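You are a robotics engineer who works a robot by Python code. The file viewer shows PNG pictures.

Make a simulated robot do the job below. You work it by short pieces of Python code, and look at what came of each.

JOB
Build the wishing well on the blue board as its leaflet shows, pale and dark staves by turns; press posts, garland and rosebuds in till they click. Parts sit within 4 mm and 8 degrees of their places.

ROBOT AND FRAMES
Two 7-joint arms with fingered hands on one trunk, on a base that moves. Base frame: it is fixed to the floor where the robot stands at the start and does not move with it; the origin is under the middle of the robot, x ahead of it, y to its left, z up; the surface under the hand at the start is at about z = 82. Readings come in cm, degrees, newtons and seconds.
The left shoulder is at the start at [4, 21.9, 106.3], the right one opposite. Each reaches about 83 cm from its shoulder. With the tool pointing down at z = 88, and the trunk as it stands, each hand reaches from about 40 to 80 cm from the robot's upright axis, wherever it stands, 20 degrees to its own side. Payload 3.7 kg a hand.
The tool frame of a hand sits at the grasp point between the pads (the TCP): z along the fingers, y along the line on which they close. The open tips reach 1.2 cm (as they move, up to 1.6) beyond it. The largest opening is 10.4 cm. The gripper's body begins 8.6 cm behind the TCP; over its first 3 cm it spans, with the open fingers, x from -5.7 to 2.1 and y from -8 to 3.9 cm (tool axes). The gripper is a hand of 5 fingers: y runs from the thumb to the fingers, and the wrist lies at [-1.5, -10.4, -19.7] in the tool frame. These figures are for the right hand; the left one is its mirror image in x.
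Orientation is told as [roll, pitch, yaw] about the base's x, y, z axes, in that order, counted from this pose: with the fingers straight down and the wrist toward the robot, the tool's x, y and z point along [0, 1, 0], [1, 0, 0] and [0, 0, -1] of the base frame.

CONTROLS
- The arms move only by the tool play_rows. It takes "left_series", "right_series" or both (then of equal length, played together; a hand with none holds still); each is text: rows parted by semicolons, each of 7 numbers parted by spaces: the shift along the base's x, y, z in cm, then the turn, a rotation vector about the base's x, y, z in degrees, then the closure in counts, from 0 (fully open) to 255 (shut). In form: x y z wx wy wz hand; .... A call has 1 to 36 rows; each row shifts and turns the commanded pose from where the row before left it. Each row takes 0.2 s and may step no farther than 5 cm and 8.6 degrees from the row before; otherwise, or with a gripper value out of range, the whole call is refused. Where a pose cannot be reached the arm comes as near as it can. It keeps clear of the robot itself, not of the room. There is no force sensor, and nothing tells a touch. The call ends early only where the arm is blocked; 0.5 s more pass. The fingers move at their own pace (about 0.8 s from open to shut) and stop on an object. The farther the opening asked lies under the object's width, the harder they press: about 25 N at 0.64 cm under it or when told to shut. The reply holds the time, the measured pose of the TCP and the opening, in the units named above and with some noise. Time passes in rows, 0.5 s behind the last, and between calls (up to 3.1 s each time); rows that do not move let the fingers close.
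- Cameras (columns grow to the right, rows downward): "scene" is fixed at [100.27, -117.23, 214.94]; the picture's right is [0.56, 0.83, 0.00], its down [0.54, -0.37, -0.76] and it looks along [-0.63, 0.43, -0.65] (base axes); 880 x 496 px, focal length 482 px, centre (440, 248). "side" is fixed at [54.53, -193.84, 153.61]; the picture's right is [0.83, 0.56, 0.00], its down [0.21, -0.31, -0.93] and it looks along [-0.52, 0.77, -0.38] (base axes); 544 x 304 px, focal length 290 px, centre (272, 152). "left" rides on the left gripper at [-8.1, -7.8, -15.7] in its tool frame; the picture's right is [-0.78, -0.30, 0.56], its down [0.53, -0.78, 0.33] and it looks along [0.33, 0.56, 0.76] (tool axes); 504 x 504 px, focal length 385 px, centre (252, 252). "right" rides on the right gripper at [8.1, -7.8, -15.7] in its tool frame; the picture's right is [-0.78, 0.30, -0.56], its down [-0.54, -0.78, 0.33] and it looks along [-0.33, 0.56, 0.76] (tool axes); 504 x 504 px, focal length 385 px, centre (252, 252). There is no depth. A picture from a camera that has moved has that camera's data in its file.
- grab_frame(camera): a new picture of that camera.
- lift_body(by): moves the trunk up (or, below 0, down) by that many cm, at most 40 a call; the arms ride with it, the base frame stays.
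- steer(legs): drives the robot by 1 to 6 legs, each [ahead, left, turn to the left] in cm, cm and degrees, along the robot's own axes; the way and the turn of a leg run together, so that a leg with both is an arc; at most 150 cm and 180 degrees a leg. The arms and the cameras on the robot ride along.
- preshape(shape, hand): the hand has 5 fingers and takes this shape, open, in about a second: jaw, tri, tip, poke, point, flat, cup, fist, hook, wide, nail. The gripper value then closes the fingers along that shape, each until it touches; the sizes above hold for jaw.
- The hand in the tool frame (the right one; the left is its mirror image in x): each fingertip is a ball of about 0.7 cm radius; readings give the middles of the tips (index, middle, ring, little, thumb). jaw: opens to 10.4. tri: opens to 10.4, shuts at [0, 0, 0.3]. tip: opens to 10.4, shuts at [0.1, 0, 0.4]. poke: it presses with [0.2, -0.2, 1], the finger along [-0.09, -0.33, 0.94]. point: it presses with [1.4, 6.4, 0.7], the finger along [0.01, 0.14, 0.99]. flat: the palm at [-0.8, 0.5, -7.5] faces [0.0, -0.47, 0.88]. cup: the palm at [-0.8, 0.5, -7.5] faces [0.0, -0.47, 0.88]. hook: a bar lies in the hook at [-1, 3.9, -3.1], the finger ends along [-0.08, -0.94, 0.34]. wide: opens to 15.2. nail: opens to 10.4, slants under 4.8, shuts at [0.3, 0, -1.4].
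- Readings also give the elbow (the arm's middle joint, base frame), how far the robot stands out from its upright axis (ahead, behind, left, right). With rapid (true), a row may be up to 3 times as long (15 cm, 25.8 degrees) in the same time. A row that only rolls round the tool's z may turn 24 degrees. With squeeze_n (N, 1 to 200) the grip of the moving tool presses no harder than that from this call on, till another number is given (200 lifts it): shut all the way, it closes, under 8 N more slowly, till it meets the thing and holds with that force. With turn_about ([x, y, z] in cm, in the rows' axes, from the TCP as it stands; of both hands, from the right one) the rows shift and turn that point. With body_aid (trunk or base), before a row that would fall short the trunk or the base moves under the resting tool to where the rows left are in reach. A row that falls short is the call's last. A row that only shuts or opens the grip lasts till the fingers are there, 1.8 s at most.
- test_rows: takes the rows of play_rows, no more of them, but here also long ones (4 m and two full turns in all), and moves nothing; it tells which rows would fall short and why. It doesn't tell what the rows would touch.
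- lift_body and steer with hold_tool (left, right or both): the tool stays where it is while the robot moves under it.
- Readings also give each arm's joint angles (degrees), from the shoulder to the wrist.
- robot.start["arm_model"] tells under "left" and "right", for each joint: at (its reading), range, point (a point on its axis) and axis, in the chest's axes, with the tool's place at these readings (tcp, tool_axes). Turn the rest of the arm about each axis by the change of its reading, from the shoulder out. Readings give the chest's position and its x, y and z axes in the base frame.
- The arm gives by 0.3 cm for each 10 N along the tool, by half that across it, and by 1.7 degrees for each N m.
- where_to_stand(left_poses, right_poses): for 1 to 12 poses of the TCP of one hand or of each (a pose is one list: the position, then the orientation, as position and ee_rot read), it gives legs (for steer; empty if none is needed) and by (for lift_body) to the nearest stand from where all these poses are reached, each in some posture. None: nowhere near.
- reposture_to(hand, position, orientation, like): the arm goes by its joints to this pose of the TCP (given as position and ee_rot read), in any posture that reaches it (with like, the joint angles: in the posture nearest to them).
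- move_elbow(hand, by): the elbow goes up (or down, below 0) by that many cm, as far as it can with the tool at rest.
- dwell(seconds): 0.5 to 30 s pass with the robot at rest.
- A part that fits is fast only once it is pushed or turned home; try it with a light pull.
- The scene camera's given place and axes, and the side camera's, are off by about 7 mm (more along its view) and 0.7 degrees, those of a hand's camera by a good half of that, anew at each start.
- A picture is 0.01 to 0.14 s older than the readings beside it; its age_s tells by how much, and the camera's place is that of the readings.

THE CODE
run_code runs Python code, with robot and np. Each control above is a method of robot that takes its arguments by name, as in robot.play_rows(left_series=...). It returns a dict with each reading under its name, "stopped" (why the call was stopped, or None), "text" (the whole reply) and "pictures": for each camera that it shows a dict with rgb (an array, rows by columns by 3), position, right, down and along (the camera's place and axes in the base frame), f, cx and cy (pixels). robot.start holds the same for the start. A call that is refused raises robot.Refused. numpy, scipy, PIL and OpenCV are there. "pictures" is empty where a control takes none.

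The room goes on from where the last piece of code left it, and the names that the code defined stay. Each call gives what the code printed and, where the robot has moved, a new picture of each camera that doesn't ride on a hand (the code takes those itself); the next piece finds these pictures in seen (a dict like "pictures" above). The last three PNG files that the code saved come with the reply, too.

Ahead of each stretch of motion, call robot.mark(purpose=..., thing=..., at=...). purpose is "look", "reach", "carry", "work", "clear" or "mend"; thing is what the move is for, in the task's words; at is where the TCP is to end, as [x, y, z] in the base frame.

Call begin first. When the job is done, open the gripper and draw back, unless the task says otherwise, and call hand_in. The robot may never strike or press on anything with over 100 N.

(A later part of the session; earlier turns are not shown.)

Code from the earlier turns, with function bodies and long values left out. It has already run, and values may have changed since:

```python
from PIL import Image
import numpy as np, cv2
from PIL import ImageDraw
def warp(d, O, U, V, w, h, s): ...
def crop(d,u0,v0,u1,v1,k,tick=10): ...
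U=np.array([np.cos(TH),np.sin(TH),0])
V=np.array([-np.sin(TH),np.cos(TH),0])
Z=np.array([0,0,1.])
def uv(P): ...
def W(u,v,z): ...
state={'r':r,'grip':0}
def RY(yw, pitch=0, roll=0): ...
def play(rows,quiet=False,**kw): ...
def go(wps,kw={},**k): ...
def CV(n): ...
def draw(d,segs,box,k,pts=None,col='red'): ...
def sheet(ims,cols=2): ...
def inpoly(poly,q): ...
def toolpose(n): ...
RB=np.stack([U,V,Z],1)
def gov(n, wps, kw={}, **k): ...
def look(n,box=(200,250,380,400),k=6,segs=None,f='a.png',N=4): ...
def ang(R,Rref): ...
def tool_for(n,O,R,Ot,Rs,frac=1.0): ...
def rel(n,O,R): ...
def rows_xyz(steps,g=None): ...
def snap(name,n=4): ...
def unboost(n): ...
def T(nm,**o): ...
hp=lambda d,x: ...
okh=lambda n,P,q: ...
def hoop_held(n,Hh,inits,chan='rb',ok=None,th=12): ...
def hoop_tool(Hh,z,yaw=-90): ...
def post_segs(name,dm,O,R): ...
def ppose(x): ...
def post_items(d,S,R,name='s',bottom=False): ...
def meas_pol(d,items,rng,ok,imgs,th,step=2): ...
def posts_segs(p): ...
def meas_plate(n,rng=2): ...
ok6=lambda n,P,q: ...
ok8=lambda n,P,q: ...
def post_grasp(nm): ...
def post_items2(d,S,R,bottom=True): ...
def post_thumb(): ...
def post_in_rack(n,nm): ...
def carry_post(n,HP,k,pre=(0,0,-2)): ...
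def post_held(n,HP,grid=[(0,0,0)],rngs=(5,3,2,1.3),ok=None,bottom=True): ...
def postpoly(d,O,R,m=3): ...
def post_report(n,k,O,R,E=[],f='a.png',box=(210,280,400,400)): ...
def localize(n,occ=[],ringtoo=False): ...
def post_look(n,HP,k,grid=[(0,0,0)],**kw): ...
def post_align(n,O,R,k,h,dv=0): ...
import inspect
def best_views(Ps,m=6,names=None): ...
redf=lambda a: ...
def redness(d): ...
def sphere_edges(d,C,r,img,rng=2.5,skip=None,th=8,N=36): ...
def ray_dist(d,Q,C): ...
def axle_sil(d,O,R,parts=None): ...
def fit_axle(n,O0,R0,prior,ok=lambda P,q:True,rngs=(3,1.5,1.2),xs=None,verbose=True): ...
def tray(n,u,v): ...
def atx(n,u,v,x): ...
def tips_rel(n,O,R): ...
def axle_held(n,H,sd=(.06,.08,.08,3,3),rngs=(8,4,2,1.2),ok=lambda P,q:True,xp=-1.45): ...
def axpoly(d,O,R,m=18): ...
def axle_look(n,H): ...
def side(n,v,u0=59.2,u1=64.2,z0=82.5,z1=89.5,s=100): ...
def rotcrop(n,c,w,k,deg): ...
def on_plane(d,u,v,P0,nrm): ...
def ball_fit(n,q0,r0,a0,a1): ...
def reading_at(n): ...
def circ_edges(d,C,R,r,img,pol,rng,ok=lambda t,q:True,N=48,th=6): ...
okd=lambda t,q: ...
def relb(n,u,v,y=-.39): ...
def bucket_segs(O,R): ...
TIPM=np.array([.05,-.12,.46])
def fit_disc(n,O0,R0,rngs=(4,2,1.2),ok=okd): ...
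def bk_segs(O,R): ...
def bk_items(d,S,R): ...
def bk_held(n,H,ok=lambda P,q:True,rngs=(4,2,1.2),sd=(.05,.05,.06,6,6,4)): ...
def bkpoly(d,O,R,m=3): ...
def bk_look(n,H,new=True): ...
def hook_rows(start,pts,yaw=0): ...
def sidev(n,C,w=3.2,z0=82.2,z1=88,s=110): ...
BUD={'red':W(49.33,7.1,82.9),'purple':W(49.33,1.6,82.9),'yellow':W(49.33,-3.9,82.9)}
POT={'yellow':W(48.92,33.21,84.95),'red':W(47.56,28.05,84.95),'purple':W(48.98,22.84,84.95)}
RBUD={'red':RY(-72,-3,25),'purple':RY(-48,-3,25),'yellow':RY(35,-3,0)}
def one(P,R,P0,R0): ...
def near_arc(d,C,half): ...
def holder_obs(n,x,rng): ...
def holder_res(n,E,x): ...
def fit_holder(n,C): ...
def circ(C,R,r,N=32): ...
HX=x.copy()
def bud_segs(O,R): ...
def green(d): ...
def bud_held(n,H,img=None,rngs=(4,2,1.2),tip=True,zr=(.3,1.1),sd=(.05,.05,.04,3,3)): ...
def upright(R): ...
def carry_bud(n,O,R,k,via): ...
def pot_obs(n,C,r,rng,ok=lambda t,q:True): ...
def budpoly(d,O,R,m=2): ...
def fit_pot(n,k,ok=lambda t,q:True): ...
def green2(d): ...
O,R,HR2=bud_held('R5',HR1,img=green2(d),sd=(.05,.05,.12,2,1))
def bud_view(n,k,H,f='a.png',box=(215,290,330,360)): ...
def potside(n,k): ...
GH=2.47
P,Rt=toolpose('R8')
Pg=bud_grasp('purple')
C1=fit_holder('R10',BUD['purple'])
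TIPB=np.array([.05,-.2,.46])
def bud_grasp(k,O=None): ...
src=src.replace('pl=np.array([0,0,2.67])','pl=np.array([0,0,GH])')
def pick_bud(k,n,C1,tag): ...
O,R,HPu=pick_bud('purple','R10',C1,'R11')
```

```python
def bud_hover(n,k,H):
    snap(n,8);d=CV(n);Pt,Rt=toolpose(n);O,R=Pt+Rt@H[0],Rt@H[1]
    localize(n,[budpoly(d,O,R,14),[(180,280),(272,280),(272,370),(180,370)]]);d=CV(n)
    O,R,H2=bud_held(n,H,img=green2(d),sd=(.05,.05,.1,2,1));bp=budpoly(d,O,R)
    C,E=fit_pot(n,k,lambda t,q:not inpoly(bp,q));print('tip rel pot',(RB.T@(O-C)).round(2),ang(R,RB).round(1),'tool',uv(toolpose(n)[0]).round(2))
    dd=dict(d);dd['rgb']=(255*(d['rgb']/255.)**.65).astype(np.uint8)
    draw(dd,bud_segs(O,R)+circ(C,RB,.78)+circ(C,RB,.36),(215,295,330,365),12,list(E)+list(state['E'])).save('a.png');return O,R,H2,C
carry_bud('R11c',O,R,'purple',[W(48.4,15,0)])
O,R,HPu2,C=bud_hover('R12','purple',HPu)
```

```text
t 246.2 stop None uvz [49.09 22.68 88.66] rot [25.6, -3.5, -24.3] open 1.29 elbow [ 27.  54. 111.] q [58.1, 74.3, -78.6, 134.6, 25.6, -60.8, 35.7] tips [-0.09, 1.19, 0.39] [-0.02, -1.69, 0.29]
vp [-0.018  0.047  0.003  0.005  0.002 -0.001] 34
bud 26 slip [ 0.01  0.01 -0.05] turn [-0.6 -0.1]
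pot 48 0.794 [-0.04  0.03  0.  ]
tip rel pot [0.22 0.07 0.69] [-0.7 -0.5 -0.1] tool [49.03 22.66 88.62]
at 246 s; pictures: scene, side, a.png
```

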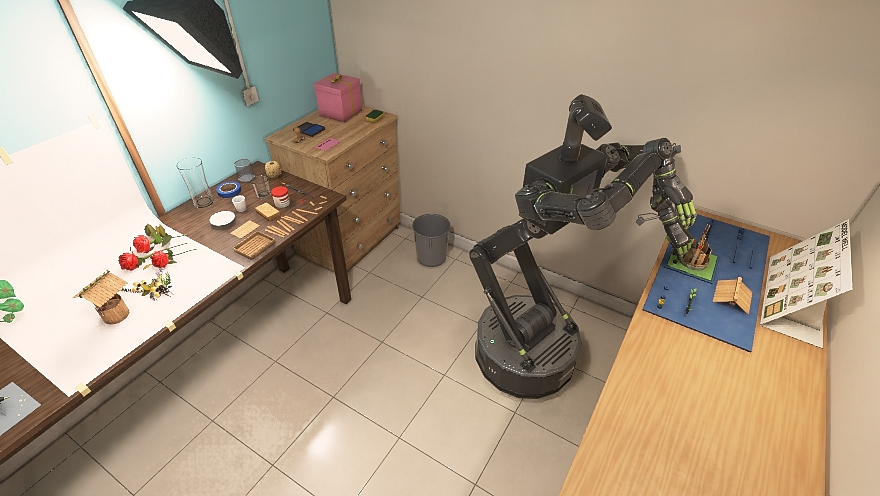

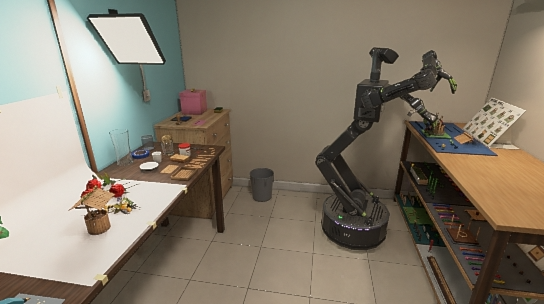

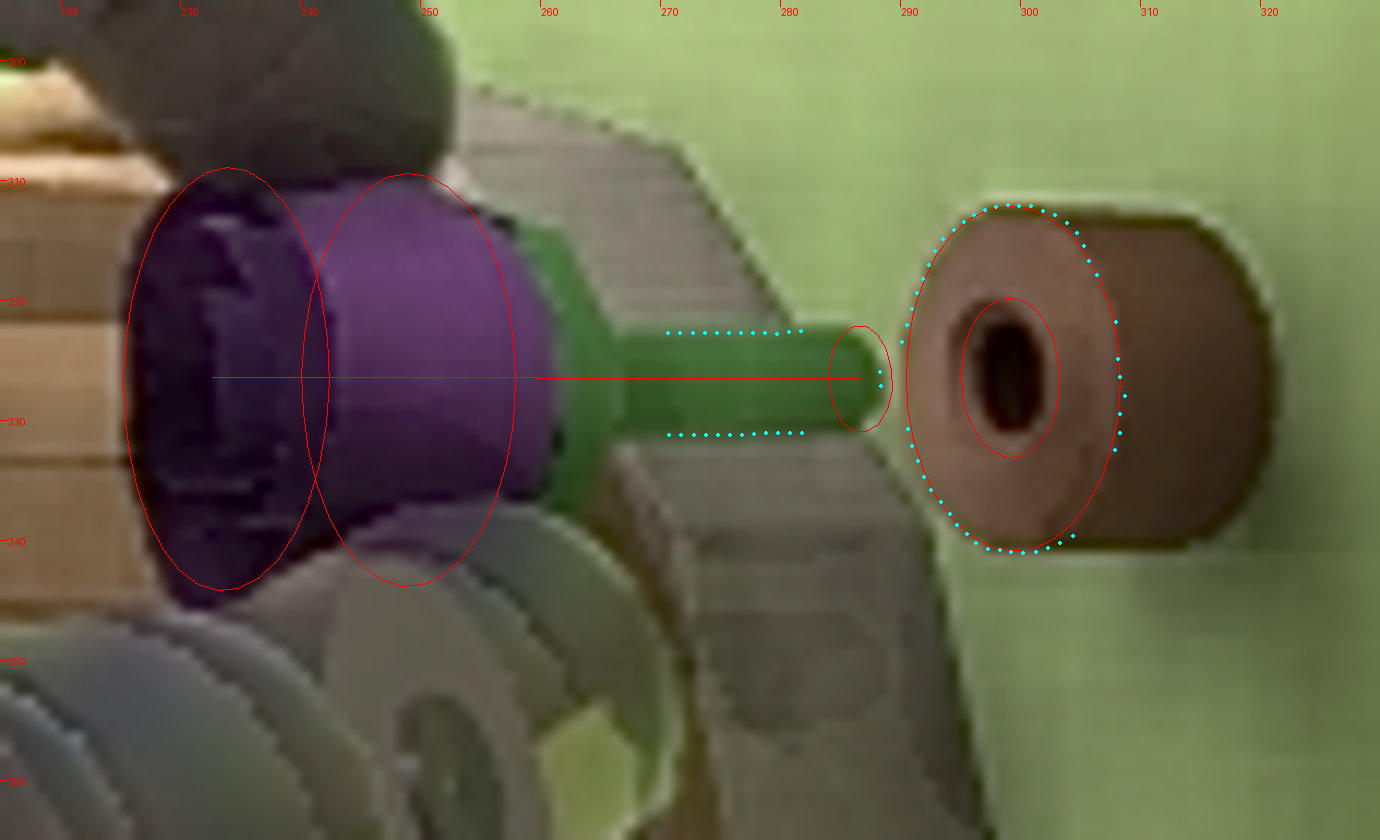

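```python
play(rows_xyz([-.14*U-.05*V-.2*Z,-.02*U-.01*V-.4*Z,-.4*Z,-.2*Z]))
bud_view('R13','purple',HPu2)
```

```text
t 247.2 stop None uvz [48.83 22.6  87.37] rot [25.5, -3.5, -24.3] open 1.29 elbow [ 27.  54. 110.] q [56.3, 73.5, -79.4, 133.9, 22.8, -60.3, 37.1] tips [-0.09, 1.19, 0.39] [-0.02, -1.69, 0.29]
vp [-0.014 -0.003 -0.017  0.     0.     0.001] 22
tool [48.82 22.55 87.37] [ 25.6   -3.47 -24.24] tip rel pot (if no slip) [-0.03 -0.01 -0.56]
at 247 s; pictures: scene, side, a.png
```

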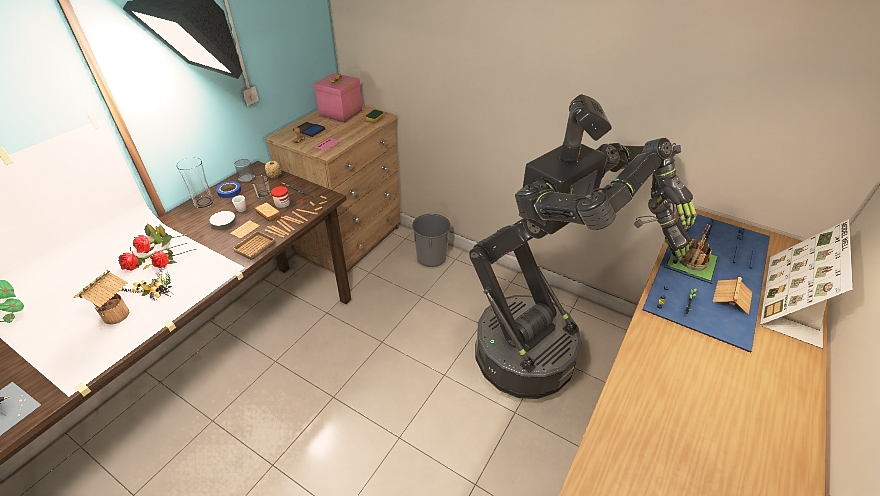

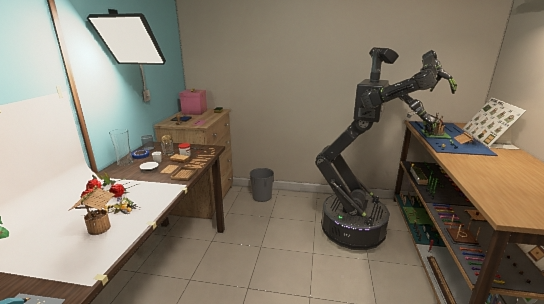

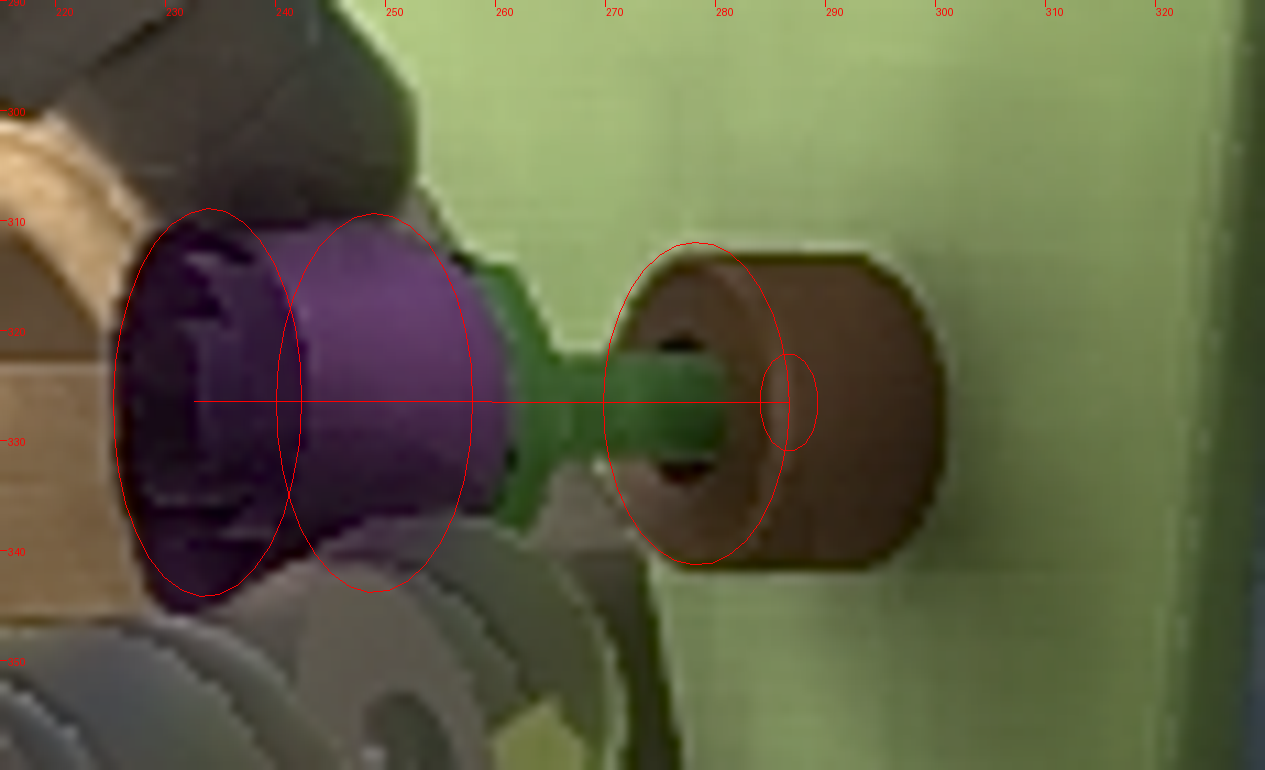

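```python
robot.mark(purpose='work',thing='purple rosebud',at=W(48.85,22.58,86.85).tolist())
play(rows_xyz([.03*U-.2*Z,.02*U-.3*Z,.01*U-.25*Z,-.2*Z]),squeeze_n=12)
bud_view('R14','purple',HPu2,f=None)
play(rows_xyz([.25*Z,.25*Z,.22*Z]))
bud_view('R15','purple',HPu2)
sheet([potside(n,'purple') for n in ['R13','R14','R15']],3).save('b.png')
```

```text
t 248.3 stop None uvz [48.99 22.59 86.82] rot [25.9, -3.7, -24.3] open 1.29 elbow [ 28.  54. 111.] q [55.3, 73.1, -79.6, 133.1, 21.2, -59.5, 37.7] tips [-0.12, 1.1, 0.41] [0.01, -1.46, 0.2]
vp [-0.032  0.015 -0.03   0.001  0.001 -0.001] 20
tool [48.92 22.56 86.79] [ 25.81  -3.73 -24.2 ] tip rel pot (if no slip) [ 0.08 -0.01 -1.14]
t 249.1 stop None uvz [48.93 22.68 87.04] rot [25.5, -3.3, -24.3] open 1.24 elbow [ 28.  54. 110.] q [55.7, 73.4, -79.3, 133.5, 22.3, -59.8, 37.2] tips [-0.23, 1.11, 0.42] [-0.13, -1.56, 0.16]
vp [-0.027  0.057 -0.007  0.002  0.001  0.001] 22
tool [48.91 22.62 86.97] [ 25.46  -3.41 -24.17] tip rel pot (if no slip) [ 0.05  0.05 -0.96]
at 249 s; pictures: scene, side, a.png, b.png
```

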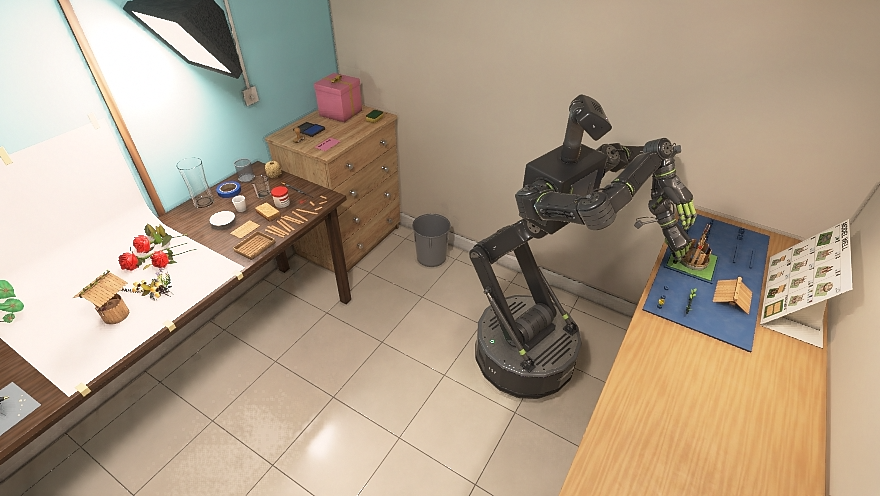

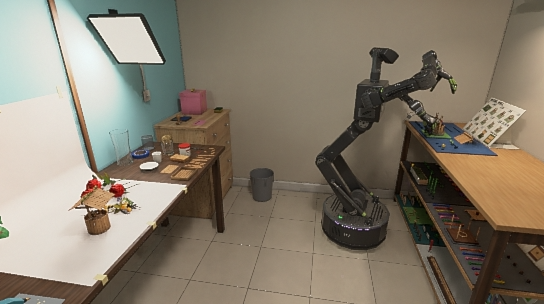

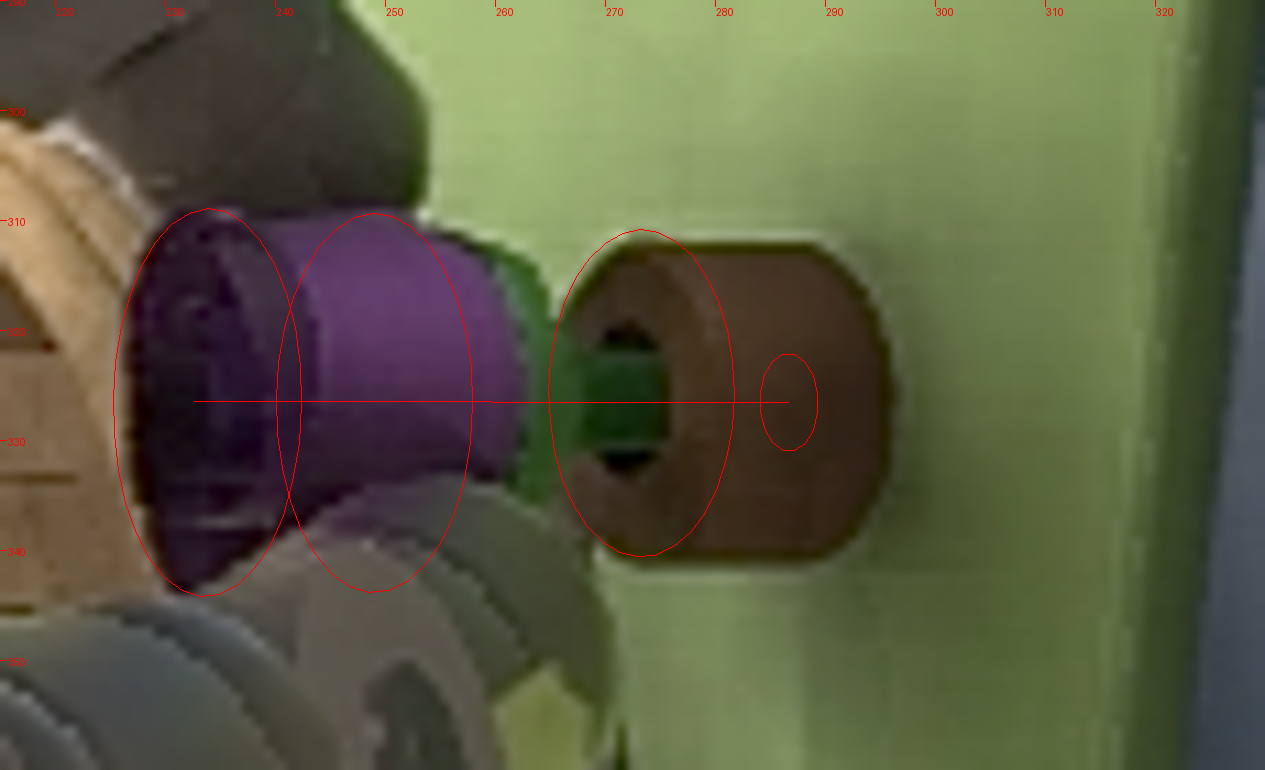

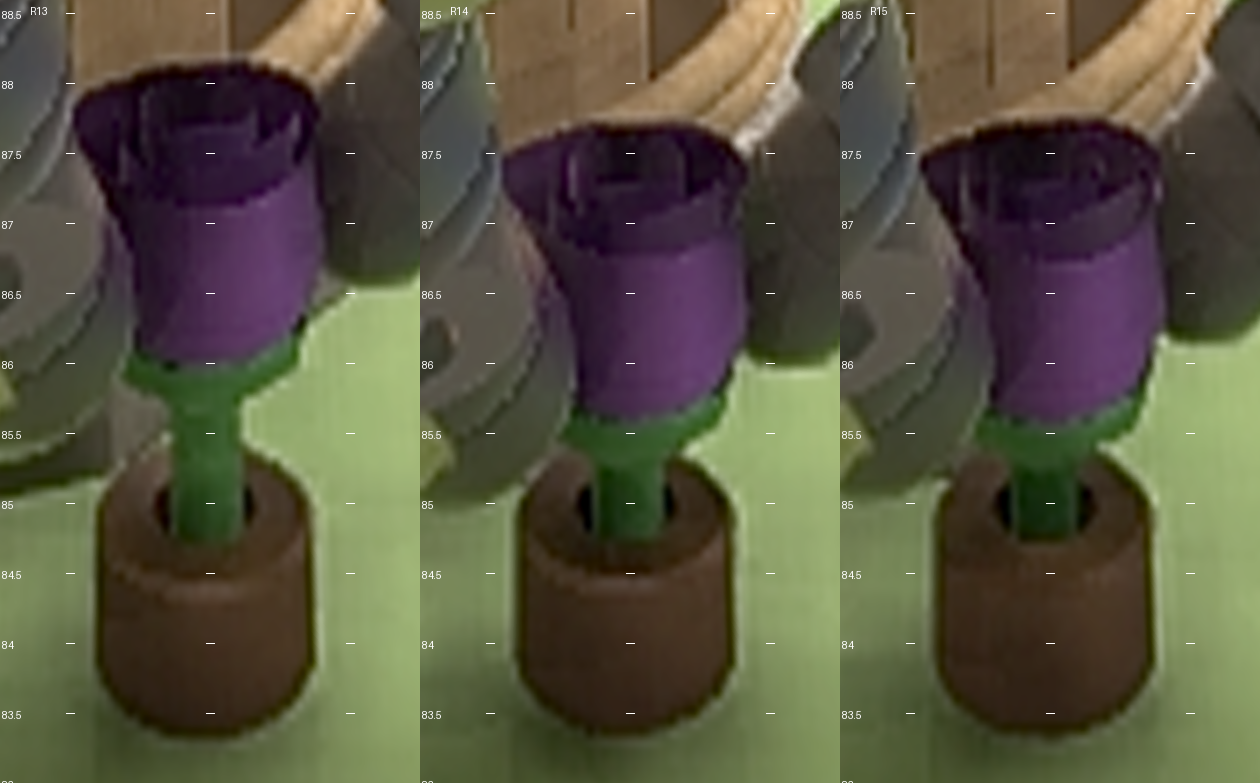

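```python
robot.mark(purpose='clear',thing='purple rosebud',at=W(48.7,22.3,90).tolist())
play([np.r_[-.14*Z,0,0,0,255],np.r_[0,0,0,0,0,0,183]])
P,Rt=toolpose('R15');RBUD['yellow']=RY(32,-3,4);Pg=bud_grasp('yellow',W(49.42,-4.02,HX[4]))
robot.mark(purpose='reach',thing='yellow rosebud',at=Pg.tolist())
go([(P+3.3*Z-.3*U-.3*V,None,None),(W(48.3,15,90.2),RY(-38,-3,22),None),([Pg[0],Pg[1],90],RBUD['yellow'],None),(Pg+2.4*Z,None,None)],start=(P,Rt),vmax=3.6,wmax=7.5,blend=3)
look('R16',box=(200,260,340,390),k=9,N=6);C1=fit_holder('R16',W(49.42,-4.02,HX[4]))
crop(CV('R16'),0,0,504,504,2,50).save('b.png')
```

```text
t 251.1 stop None uvz [48.92 22.62 87.07] rot [25.6, -3.4, -24.3] open 2.99 elbow [ 28.  54. 110.] q [55.6, 73.3, -79.3, 133.6, 22.1, -59.9, 37.3] tips [0.01, 2.2, 0.36] [0.02, -2.28, 0.37]
t 255.4 stop None uvz [49.83 -3.91 88.42] rot [4.0, -2.9, 55.7] open 2.99 elbow [ 40.  19. 110.] q [78.1, 3.9, -91.3, 82.4, 47.1, -112.4, 120.3] tips [0.01, 2.2, 0.36] [0.02, -2.28, 0.37]
R16 tool [49.81 -3.96 88.37] [ 4.08 -2.97 31.79]
R16 holder [49.5   -3.836] 0.005
at 255 s; pictures: scene, side, a.png, b.png
```

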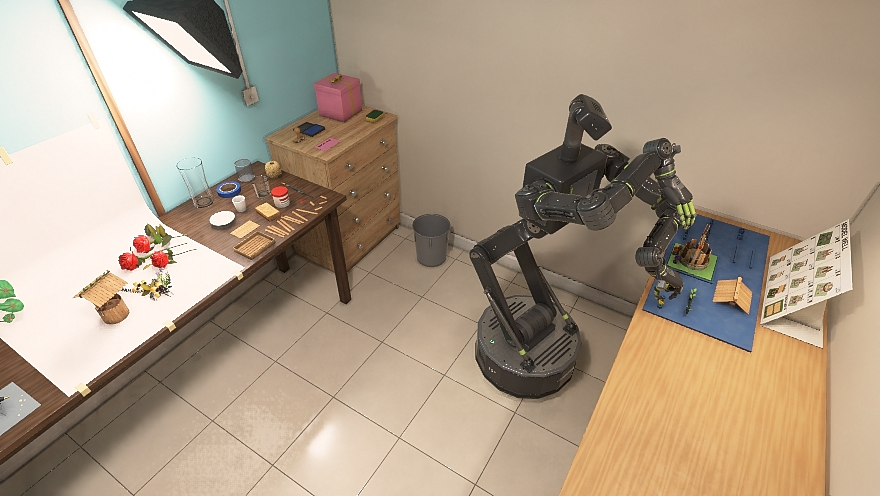

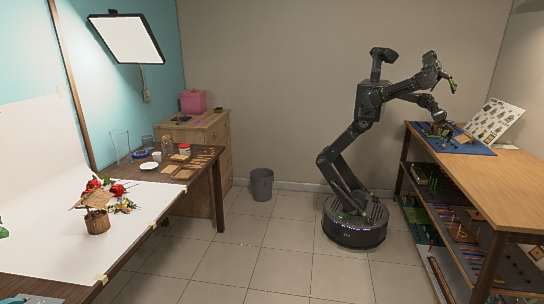

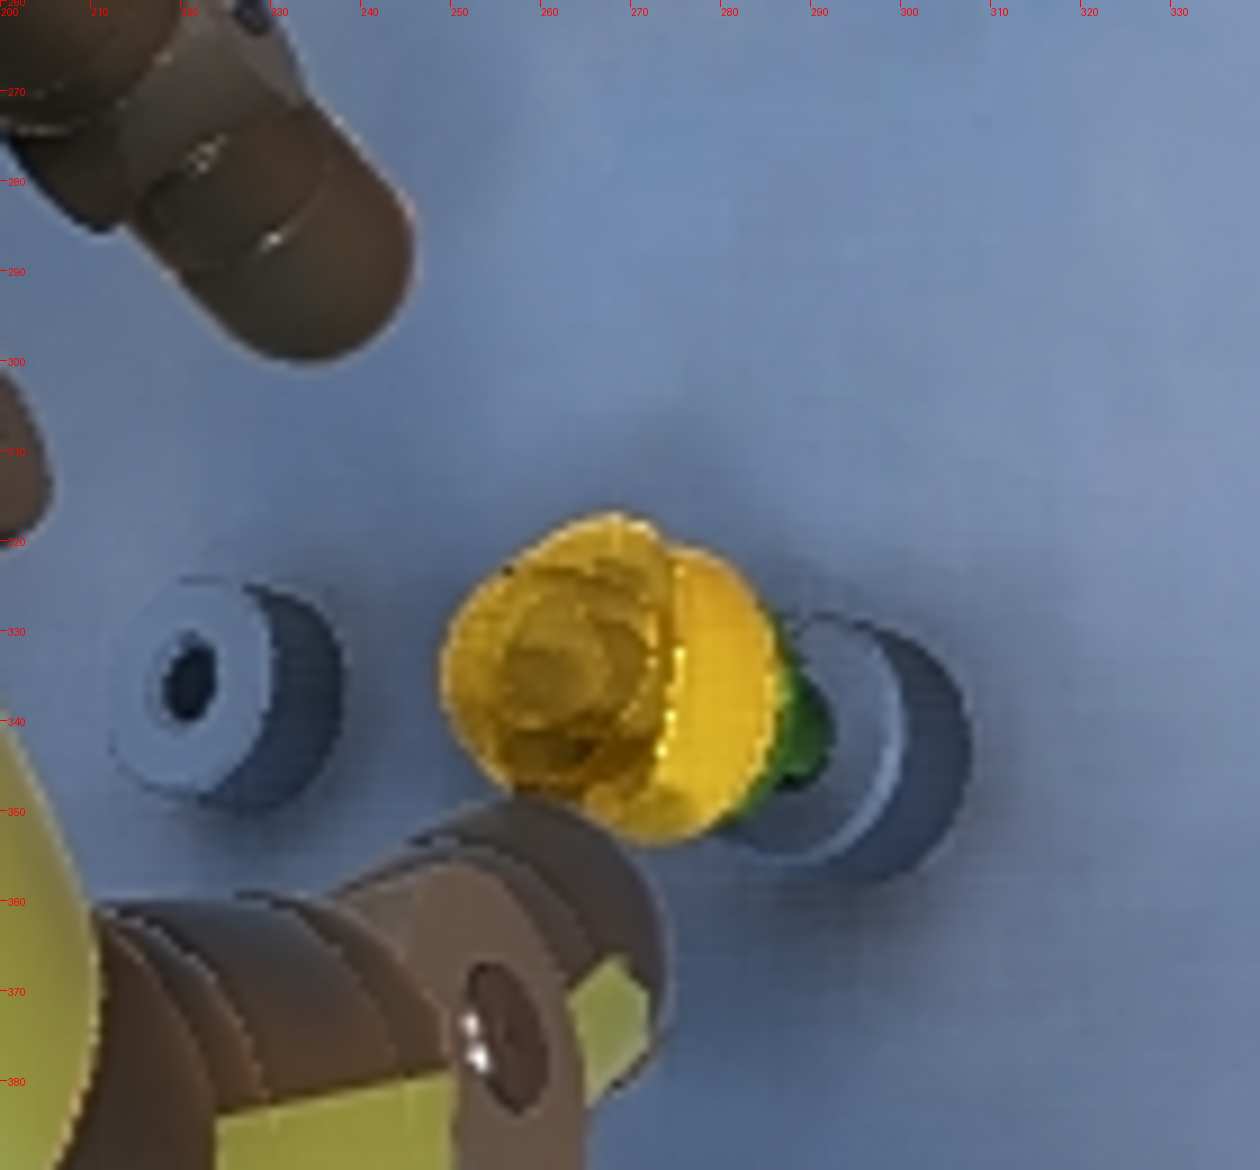

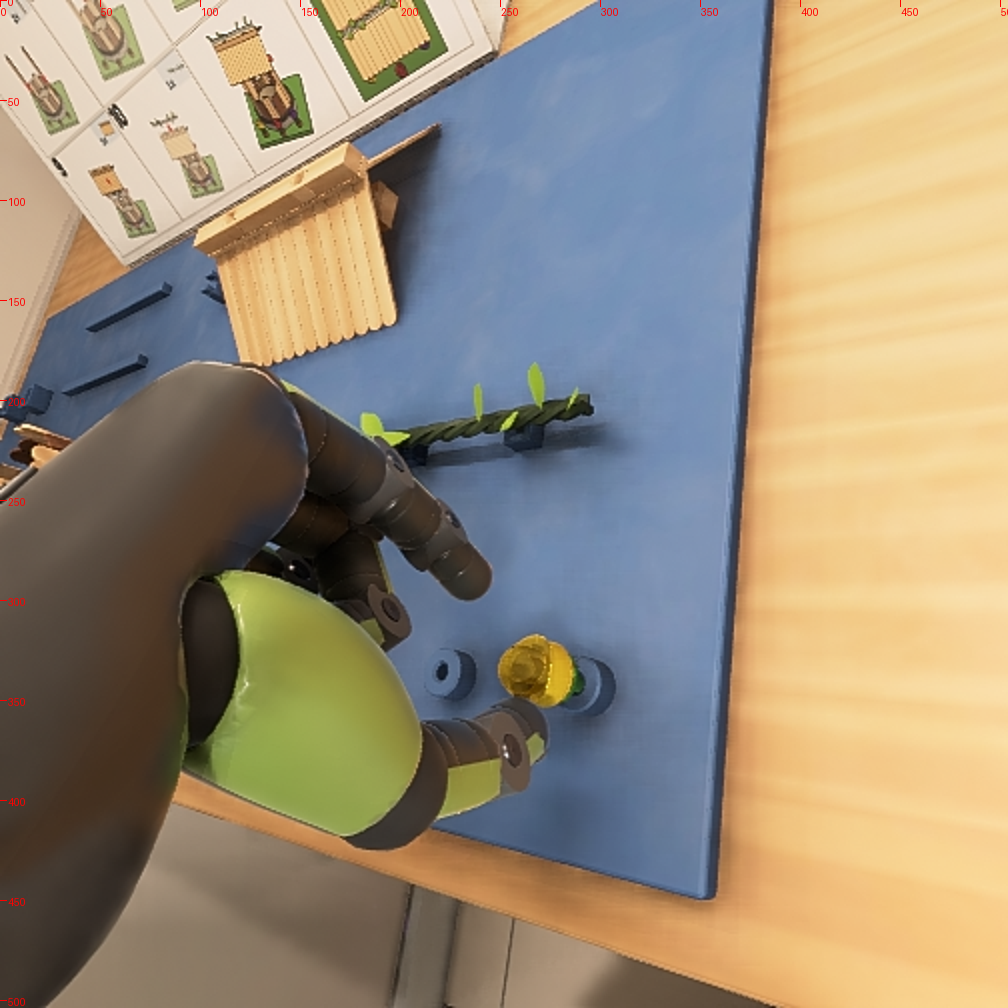

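```python
snap('R16',12)
s2=inspect.getsource(pick_bud).replace("[.4*Z,.8*Z,.9*Z,.8*Z,.4*Z]","[.4*Z,.8*Z,.8*Z,.4*Z]");exec(s2)
O,R,HY=pick_bud('yellow','R16',C1,'R17')
```

```text
t 256.8 stop None uvz [49.55 -3.89 85.69] rot [4.0, -2.9, 55.8] open 2.99 elbow [ 41.  19. 111.] q [80.7, 3.2, -99.3, 81.3, 52.3, -106.3, 124.7] tips [0.01, 2.2, 0.36] [0.02, -2.28, 0.37]
R17a holder [49.42  -3.894] 0.007
off [ 0.03 -0.   -0.07]
t 258.1 stop None uvz [49.56 -3.88 85.72] rot [4.0, -2.9, 55.7] open 1.31 elbow [ 40.  19. 111.] q [80.7, 3.3, -99.3, 81.3, 52.3, -106.4, 124.7] tips [-0.11, 1.18, 0.37] [0.04, -1.72, 0.29]
R17b holder [49.412 -3.89 ] 0.006
t 259.4 stop None uvz [49.5  -3.93 88.12] rot [3.9, -2.9, 55.7] open 1.44 elbow [ 41.  19. 113.] q [84.5, 3.5, -99.2, 83.0, 56.0, -107.4, 125.0] tips [-0.11, 1.18, 0.37] [0.04, -1.72, 0.29]
bud 19 slip [ 0.02  0.   -0.  ] turn [ 0.2 -0.7]
at 259 s; pictures: scene, side, a.png
```

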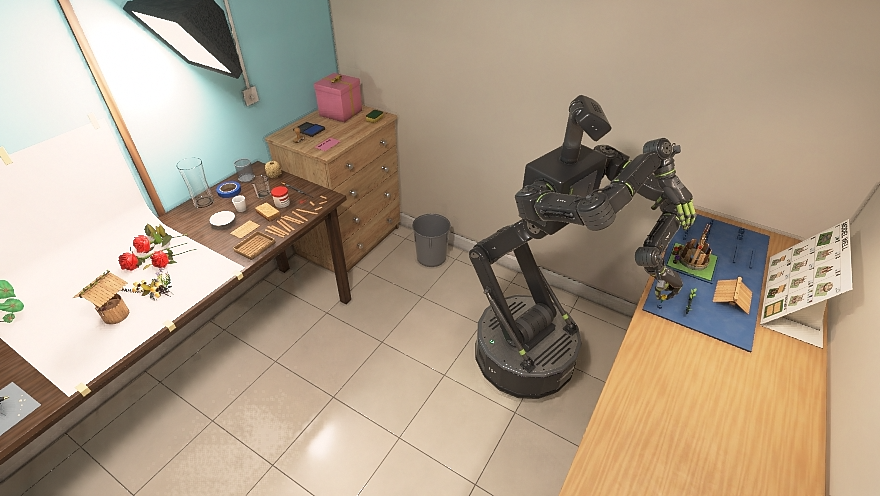

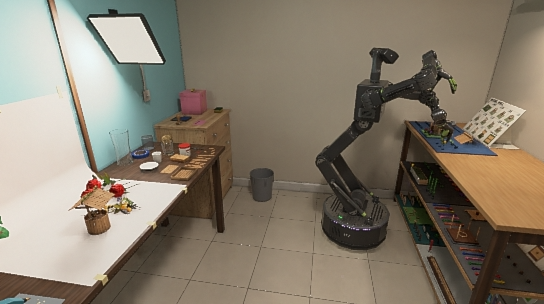

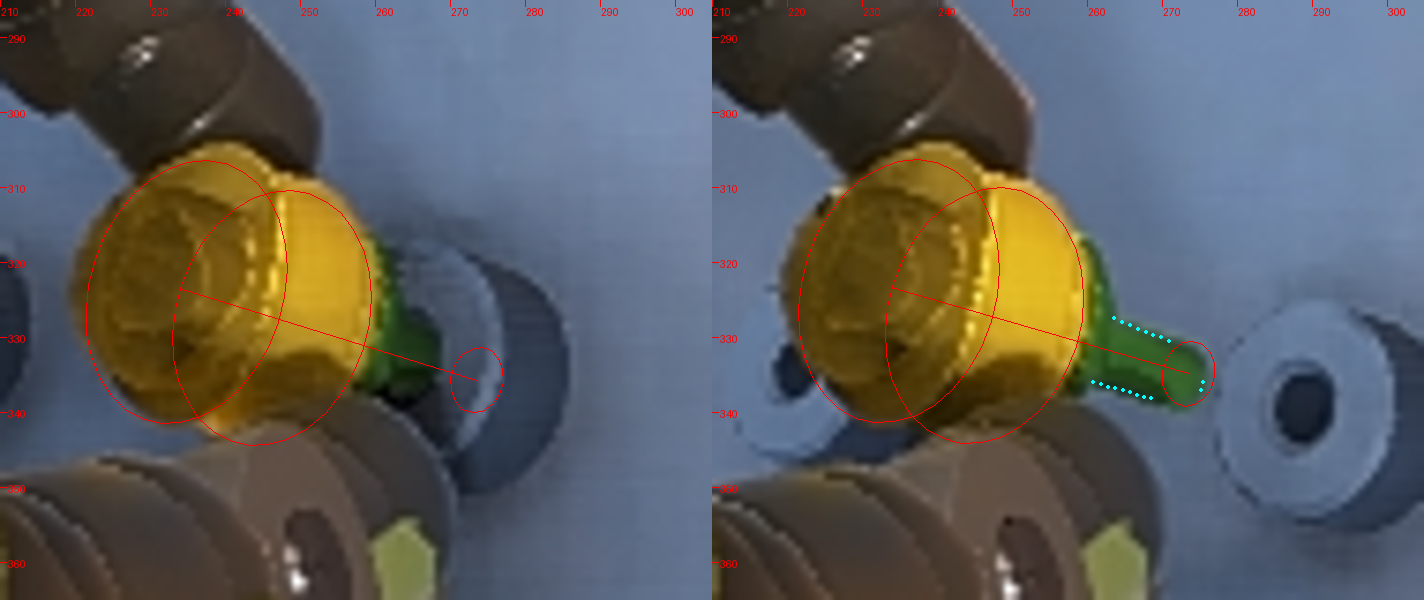

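```python
Pt,Rt=tool_for('R17c',O,R,POT['yellow']+.7*Z,upright(R))
gov('R17c',[(W(47.6,8,89.2),Rt,None),(W(46.4,18,91.6),None,None),(W(46.4,30,91.6),None,None),(Pt+2.4*Z,None,None),(Pt,None,None)],vmax=3.2,blend=3,acc=.9)
O,R,HY2,C=bud_hover('R18','yellow',HY)
```

```text
t 263.9 stop None uvz [49.08 33.22 88.57] rot [4.5, -2.4, 55.7] open 1.29 elbow [ 30.  53. 117.] q [99.4, 72.2, -119.7, 128.6, 42.2, -88.8, 110.3] tips [-0.11, 1.18, 0.37] [0.15, -1.72, 0.33]
vp [-0.002  0.034  0.019  0.001 -0.002  0.006] 55
bud 18 slip [-0.03  0.02  0.  ] turn [1.1 0.5]
pot 40 0.791 [ 0.02 -0.01  0.  ]
tip rel pot [-0.04  0.05  0.75] [ 1.4  0.3 -0.1] tool [49.17 33.23 88.55]
at 264 s; pictures: scene, side, a.png
```

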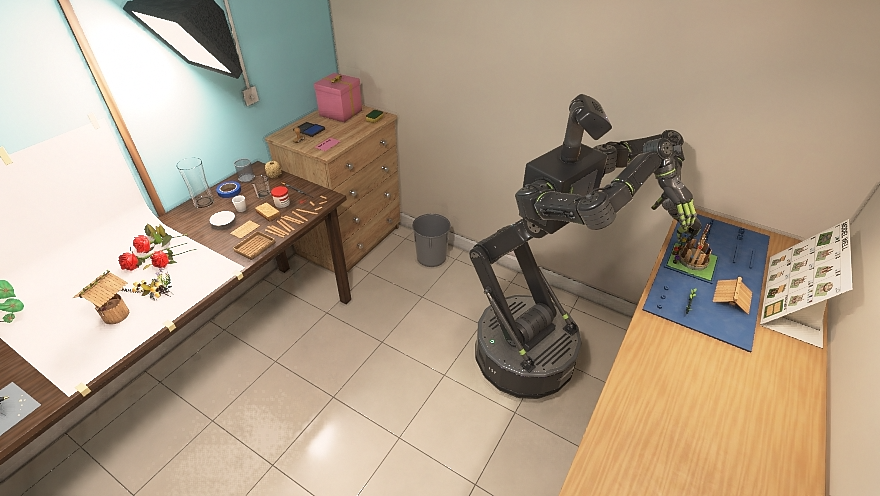

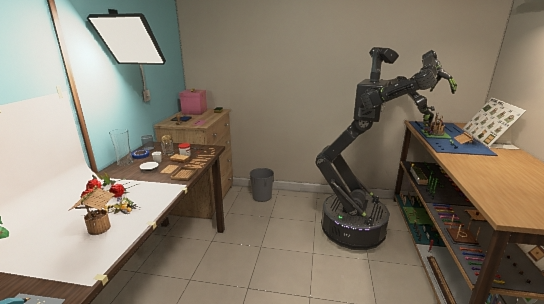

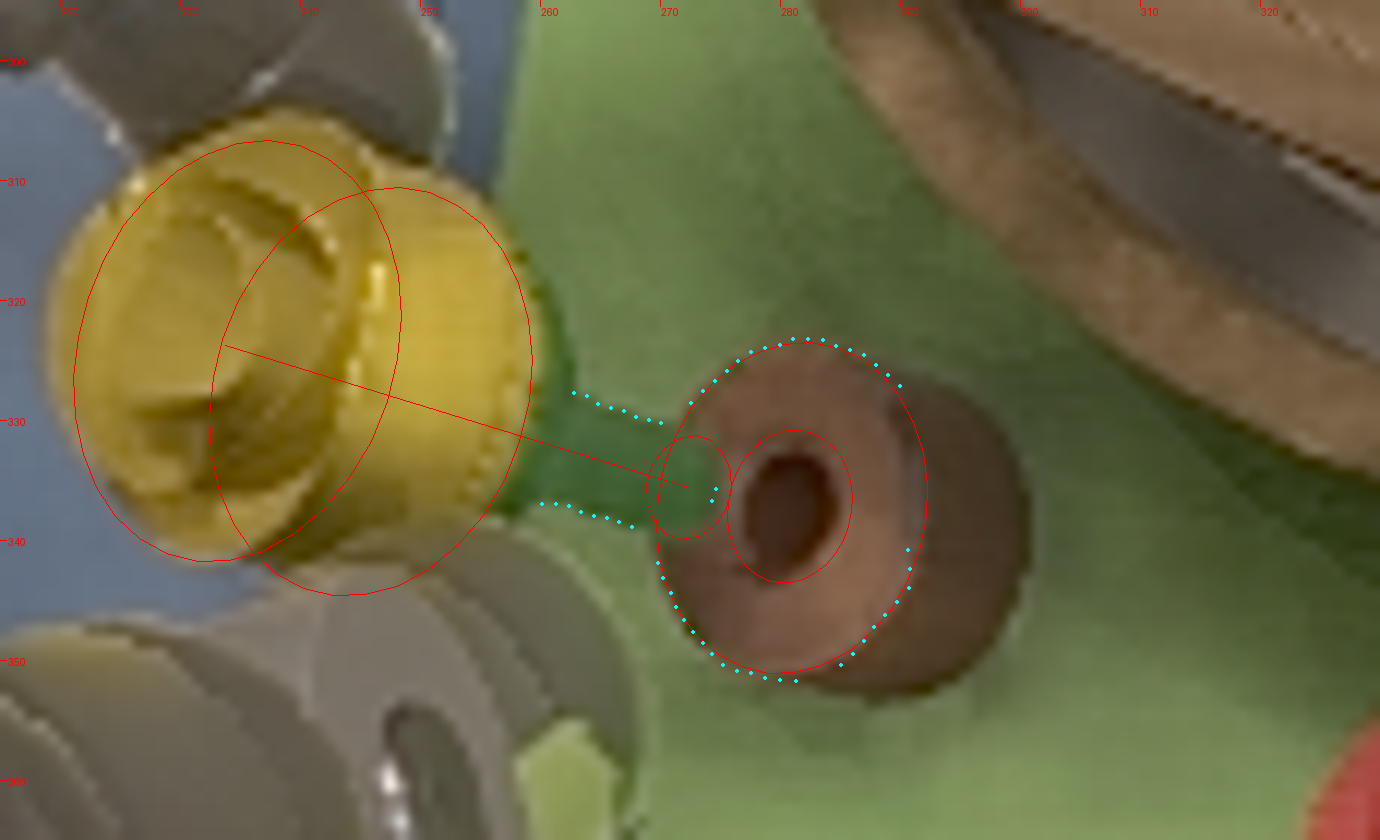

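```python
play(rows_xyz([.04*U-.03*V-.25*Z,.01*U-.4*Z,-.4*Z,-.2*Z]))
bud_view('R19','yellow',HY2)
```

```text
t 265.1 stop None uvz [49.08 33.23 87.32] rot [4.5, -2.4, 55.7] open 1.21 elbow [ 30.  53. 117.] q [97.4, 71.4, -120.3, 127.6, 40.5, -87.6, 111.6] tips [-0.11, 1.18, 0.37] [0.0, -1.6, 0.37]
vp [ 0.073 -0.007 -0.018 -0.001 -0.003  0.013] 61
tool [49.25 33.25 87.27] [ 4.47 -2.35 55.73] tip rel pot (if no slip) [ 0.05  0.06 -0.53]
at 265 s; pictures: scene, side, a.png
```

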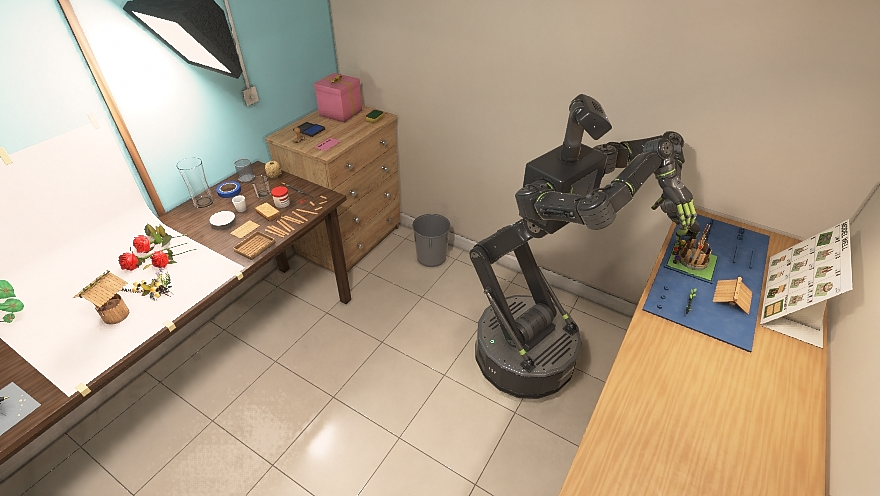

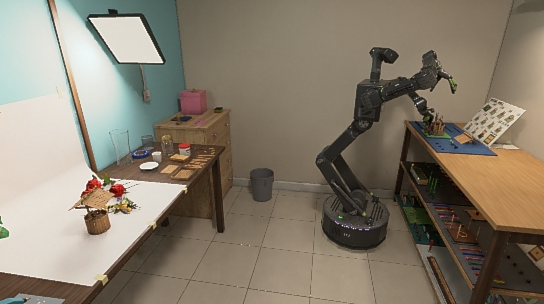

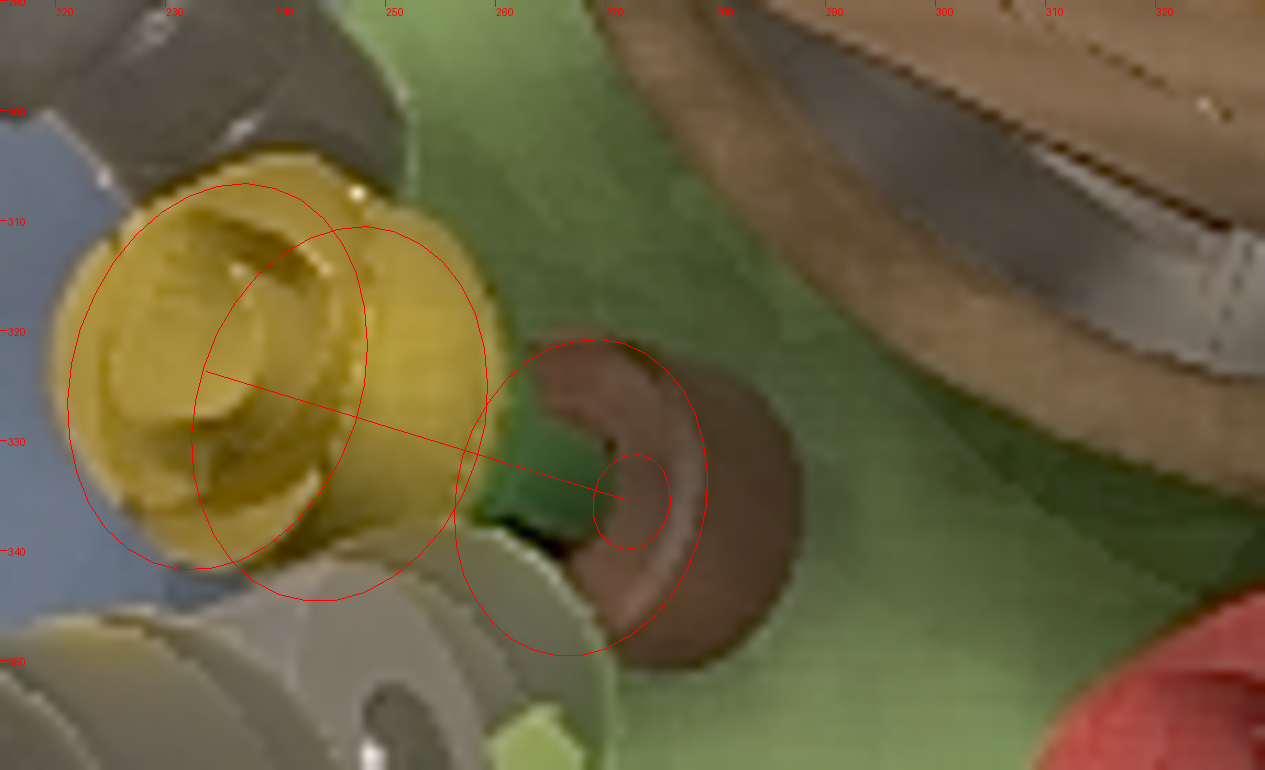

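```python
robot.mark(purpose='work',thing='yellow rosebud',at=W(49.2,33.2,86.75).tolist())
play(rows_xyz([-.03*U-.03*V-.2*Z,-.01*U-.3*Z,-.27*Z,-.22*Z]),squeeze_n=12)
bud_view('R20','yellow',HY2,f=None)
play(rows_xyz([.25*Z,.27*Z,.25*Z]))
bud_view('R21','yellow',HY2)
sheet([potside(n,'yellow') for n in ['R19','R20','R21']],3).save('b.png')
```

```text
t 266.2 stop None uvz [49.06 33.15 86.57] rot [4.3, -2.7, 55.7] open 1.14 elbow [ 30.  53. 117.] q [96.1, 70.9, -120.5, 127.1, 39.4, -87.1, 112.7] tips [-0.17, 1.17, 0.43] [0.19, -1.43, 0.23]
vp [ 0.118  0.03  -0.01   0.    -0.002  0.003] 53
tool [49.22 33.17 86.59] [ 4.35 -2.73 55.79] tip rel pot (if no slip) [ 0.04 -0.01 -1.22]
t 267.1 stop None uvz [49.12 33.27 87.09] rot [4.5, -2.4, 55.7] open 1.07 elbow [ 30.  53. 117.] q [96.7, 71.4, -119.9, 127.6, 40.2, -87.5, 111.7] tips [-0.17, 1.17, 0.43] [0.0, -1.45, 0.29]
vp [ 0.011  0.003 -0.027  0.001  0.003  0.014] 59
tool [49.2  33.26 87.06] [ 4.43 -2.48 55.67] tip rel pot (if no slip) [ 0.01  0.07 -0.74]
at 267 s; pictures: scene, side, a.png, b.png
```

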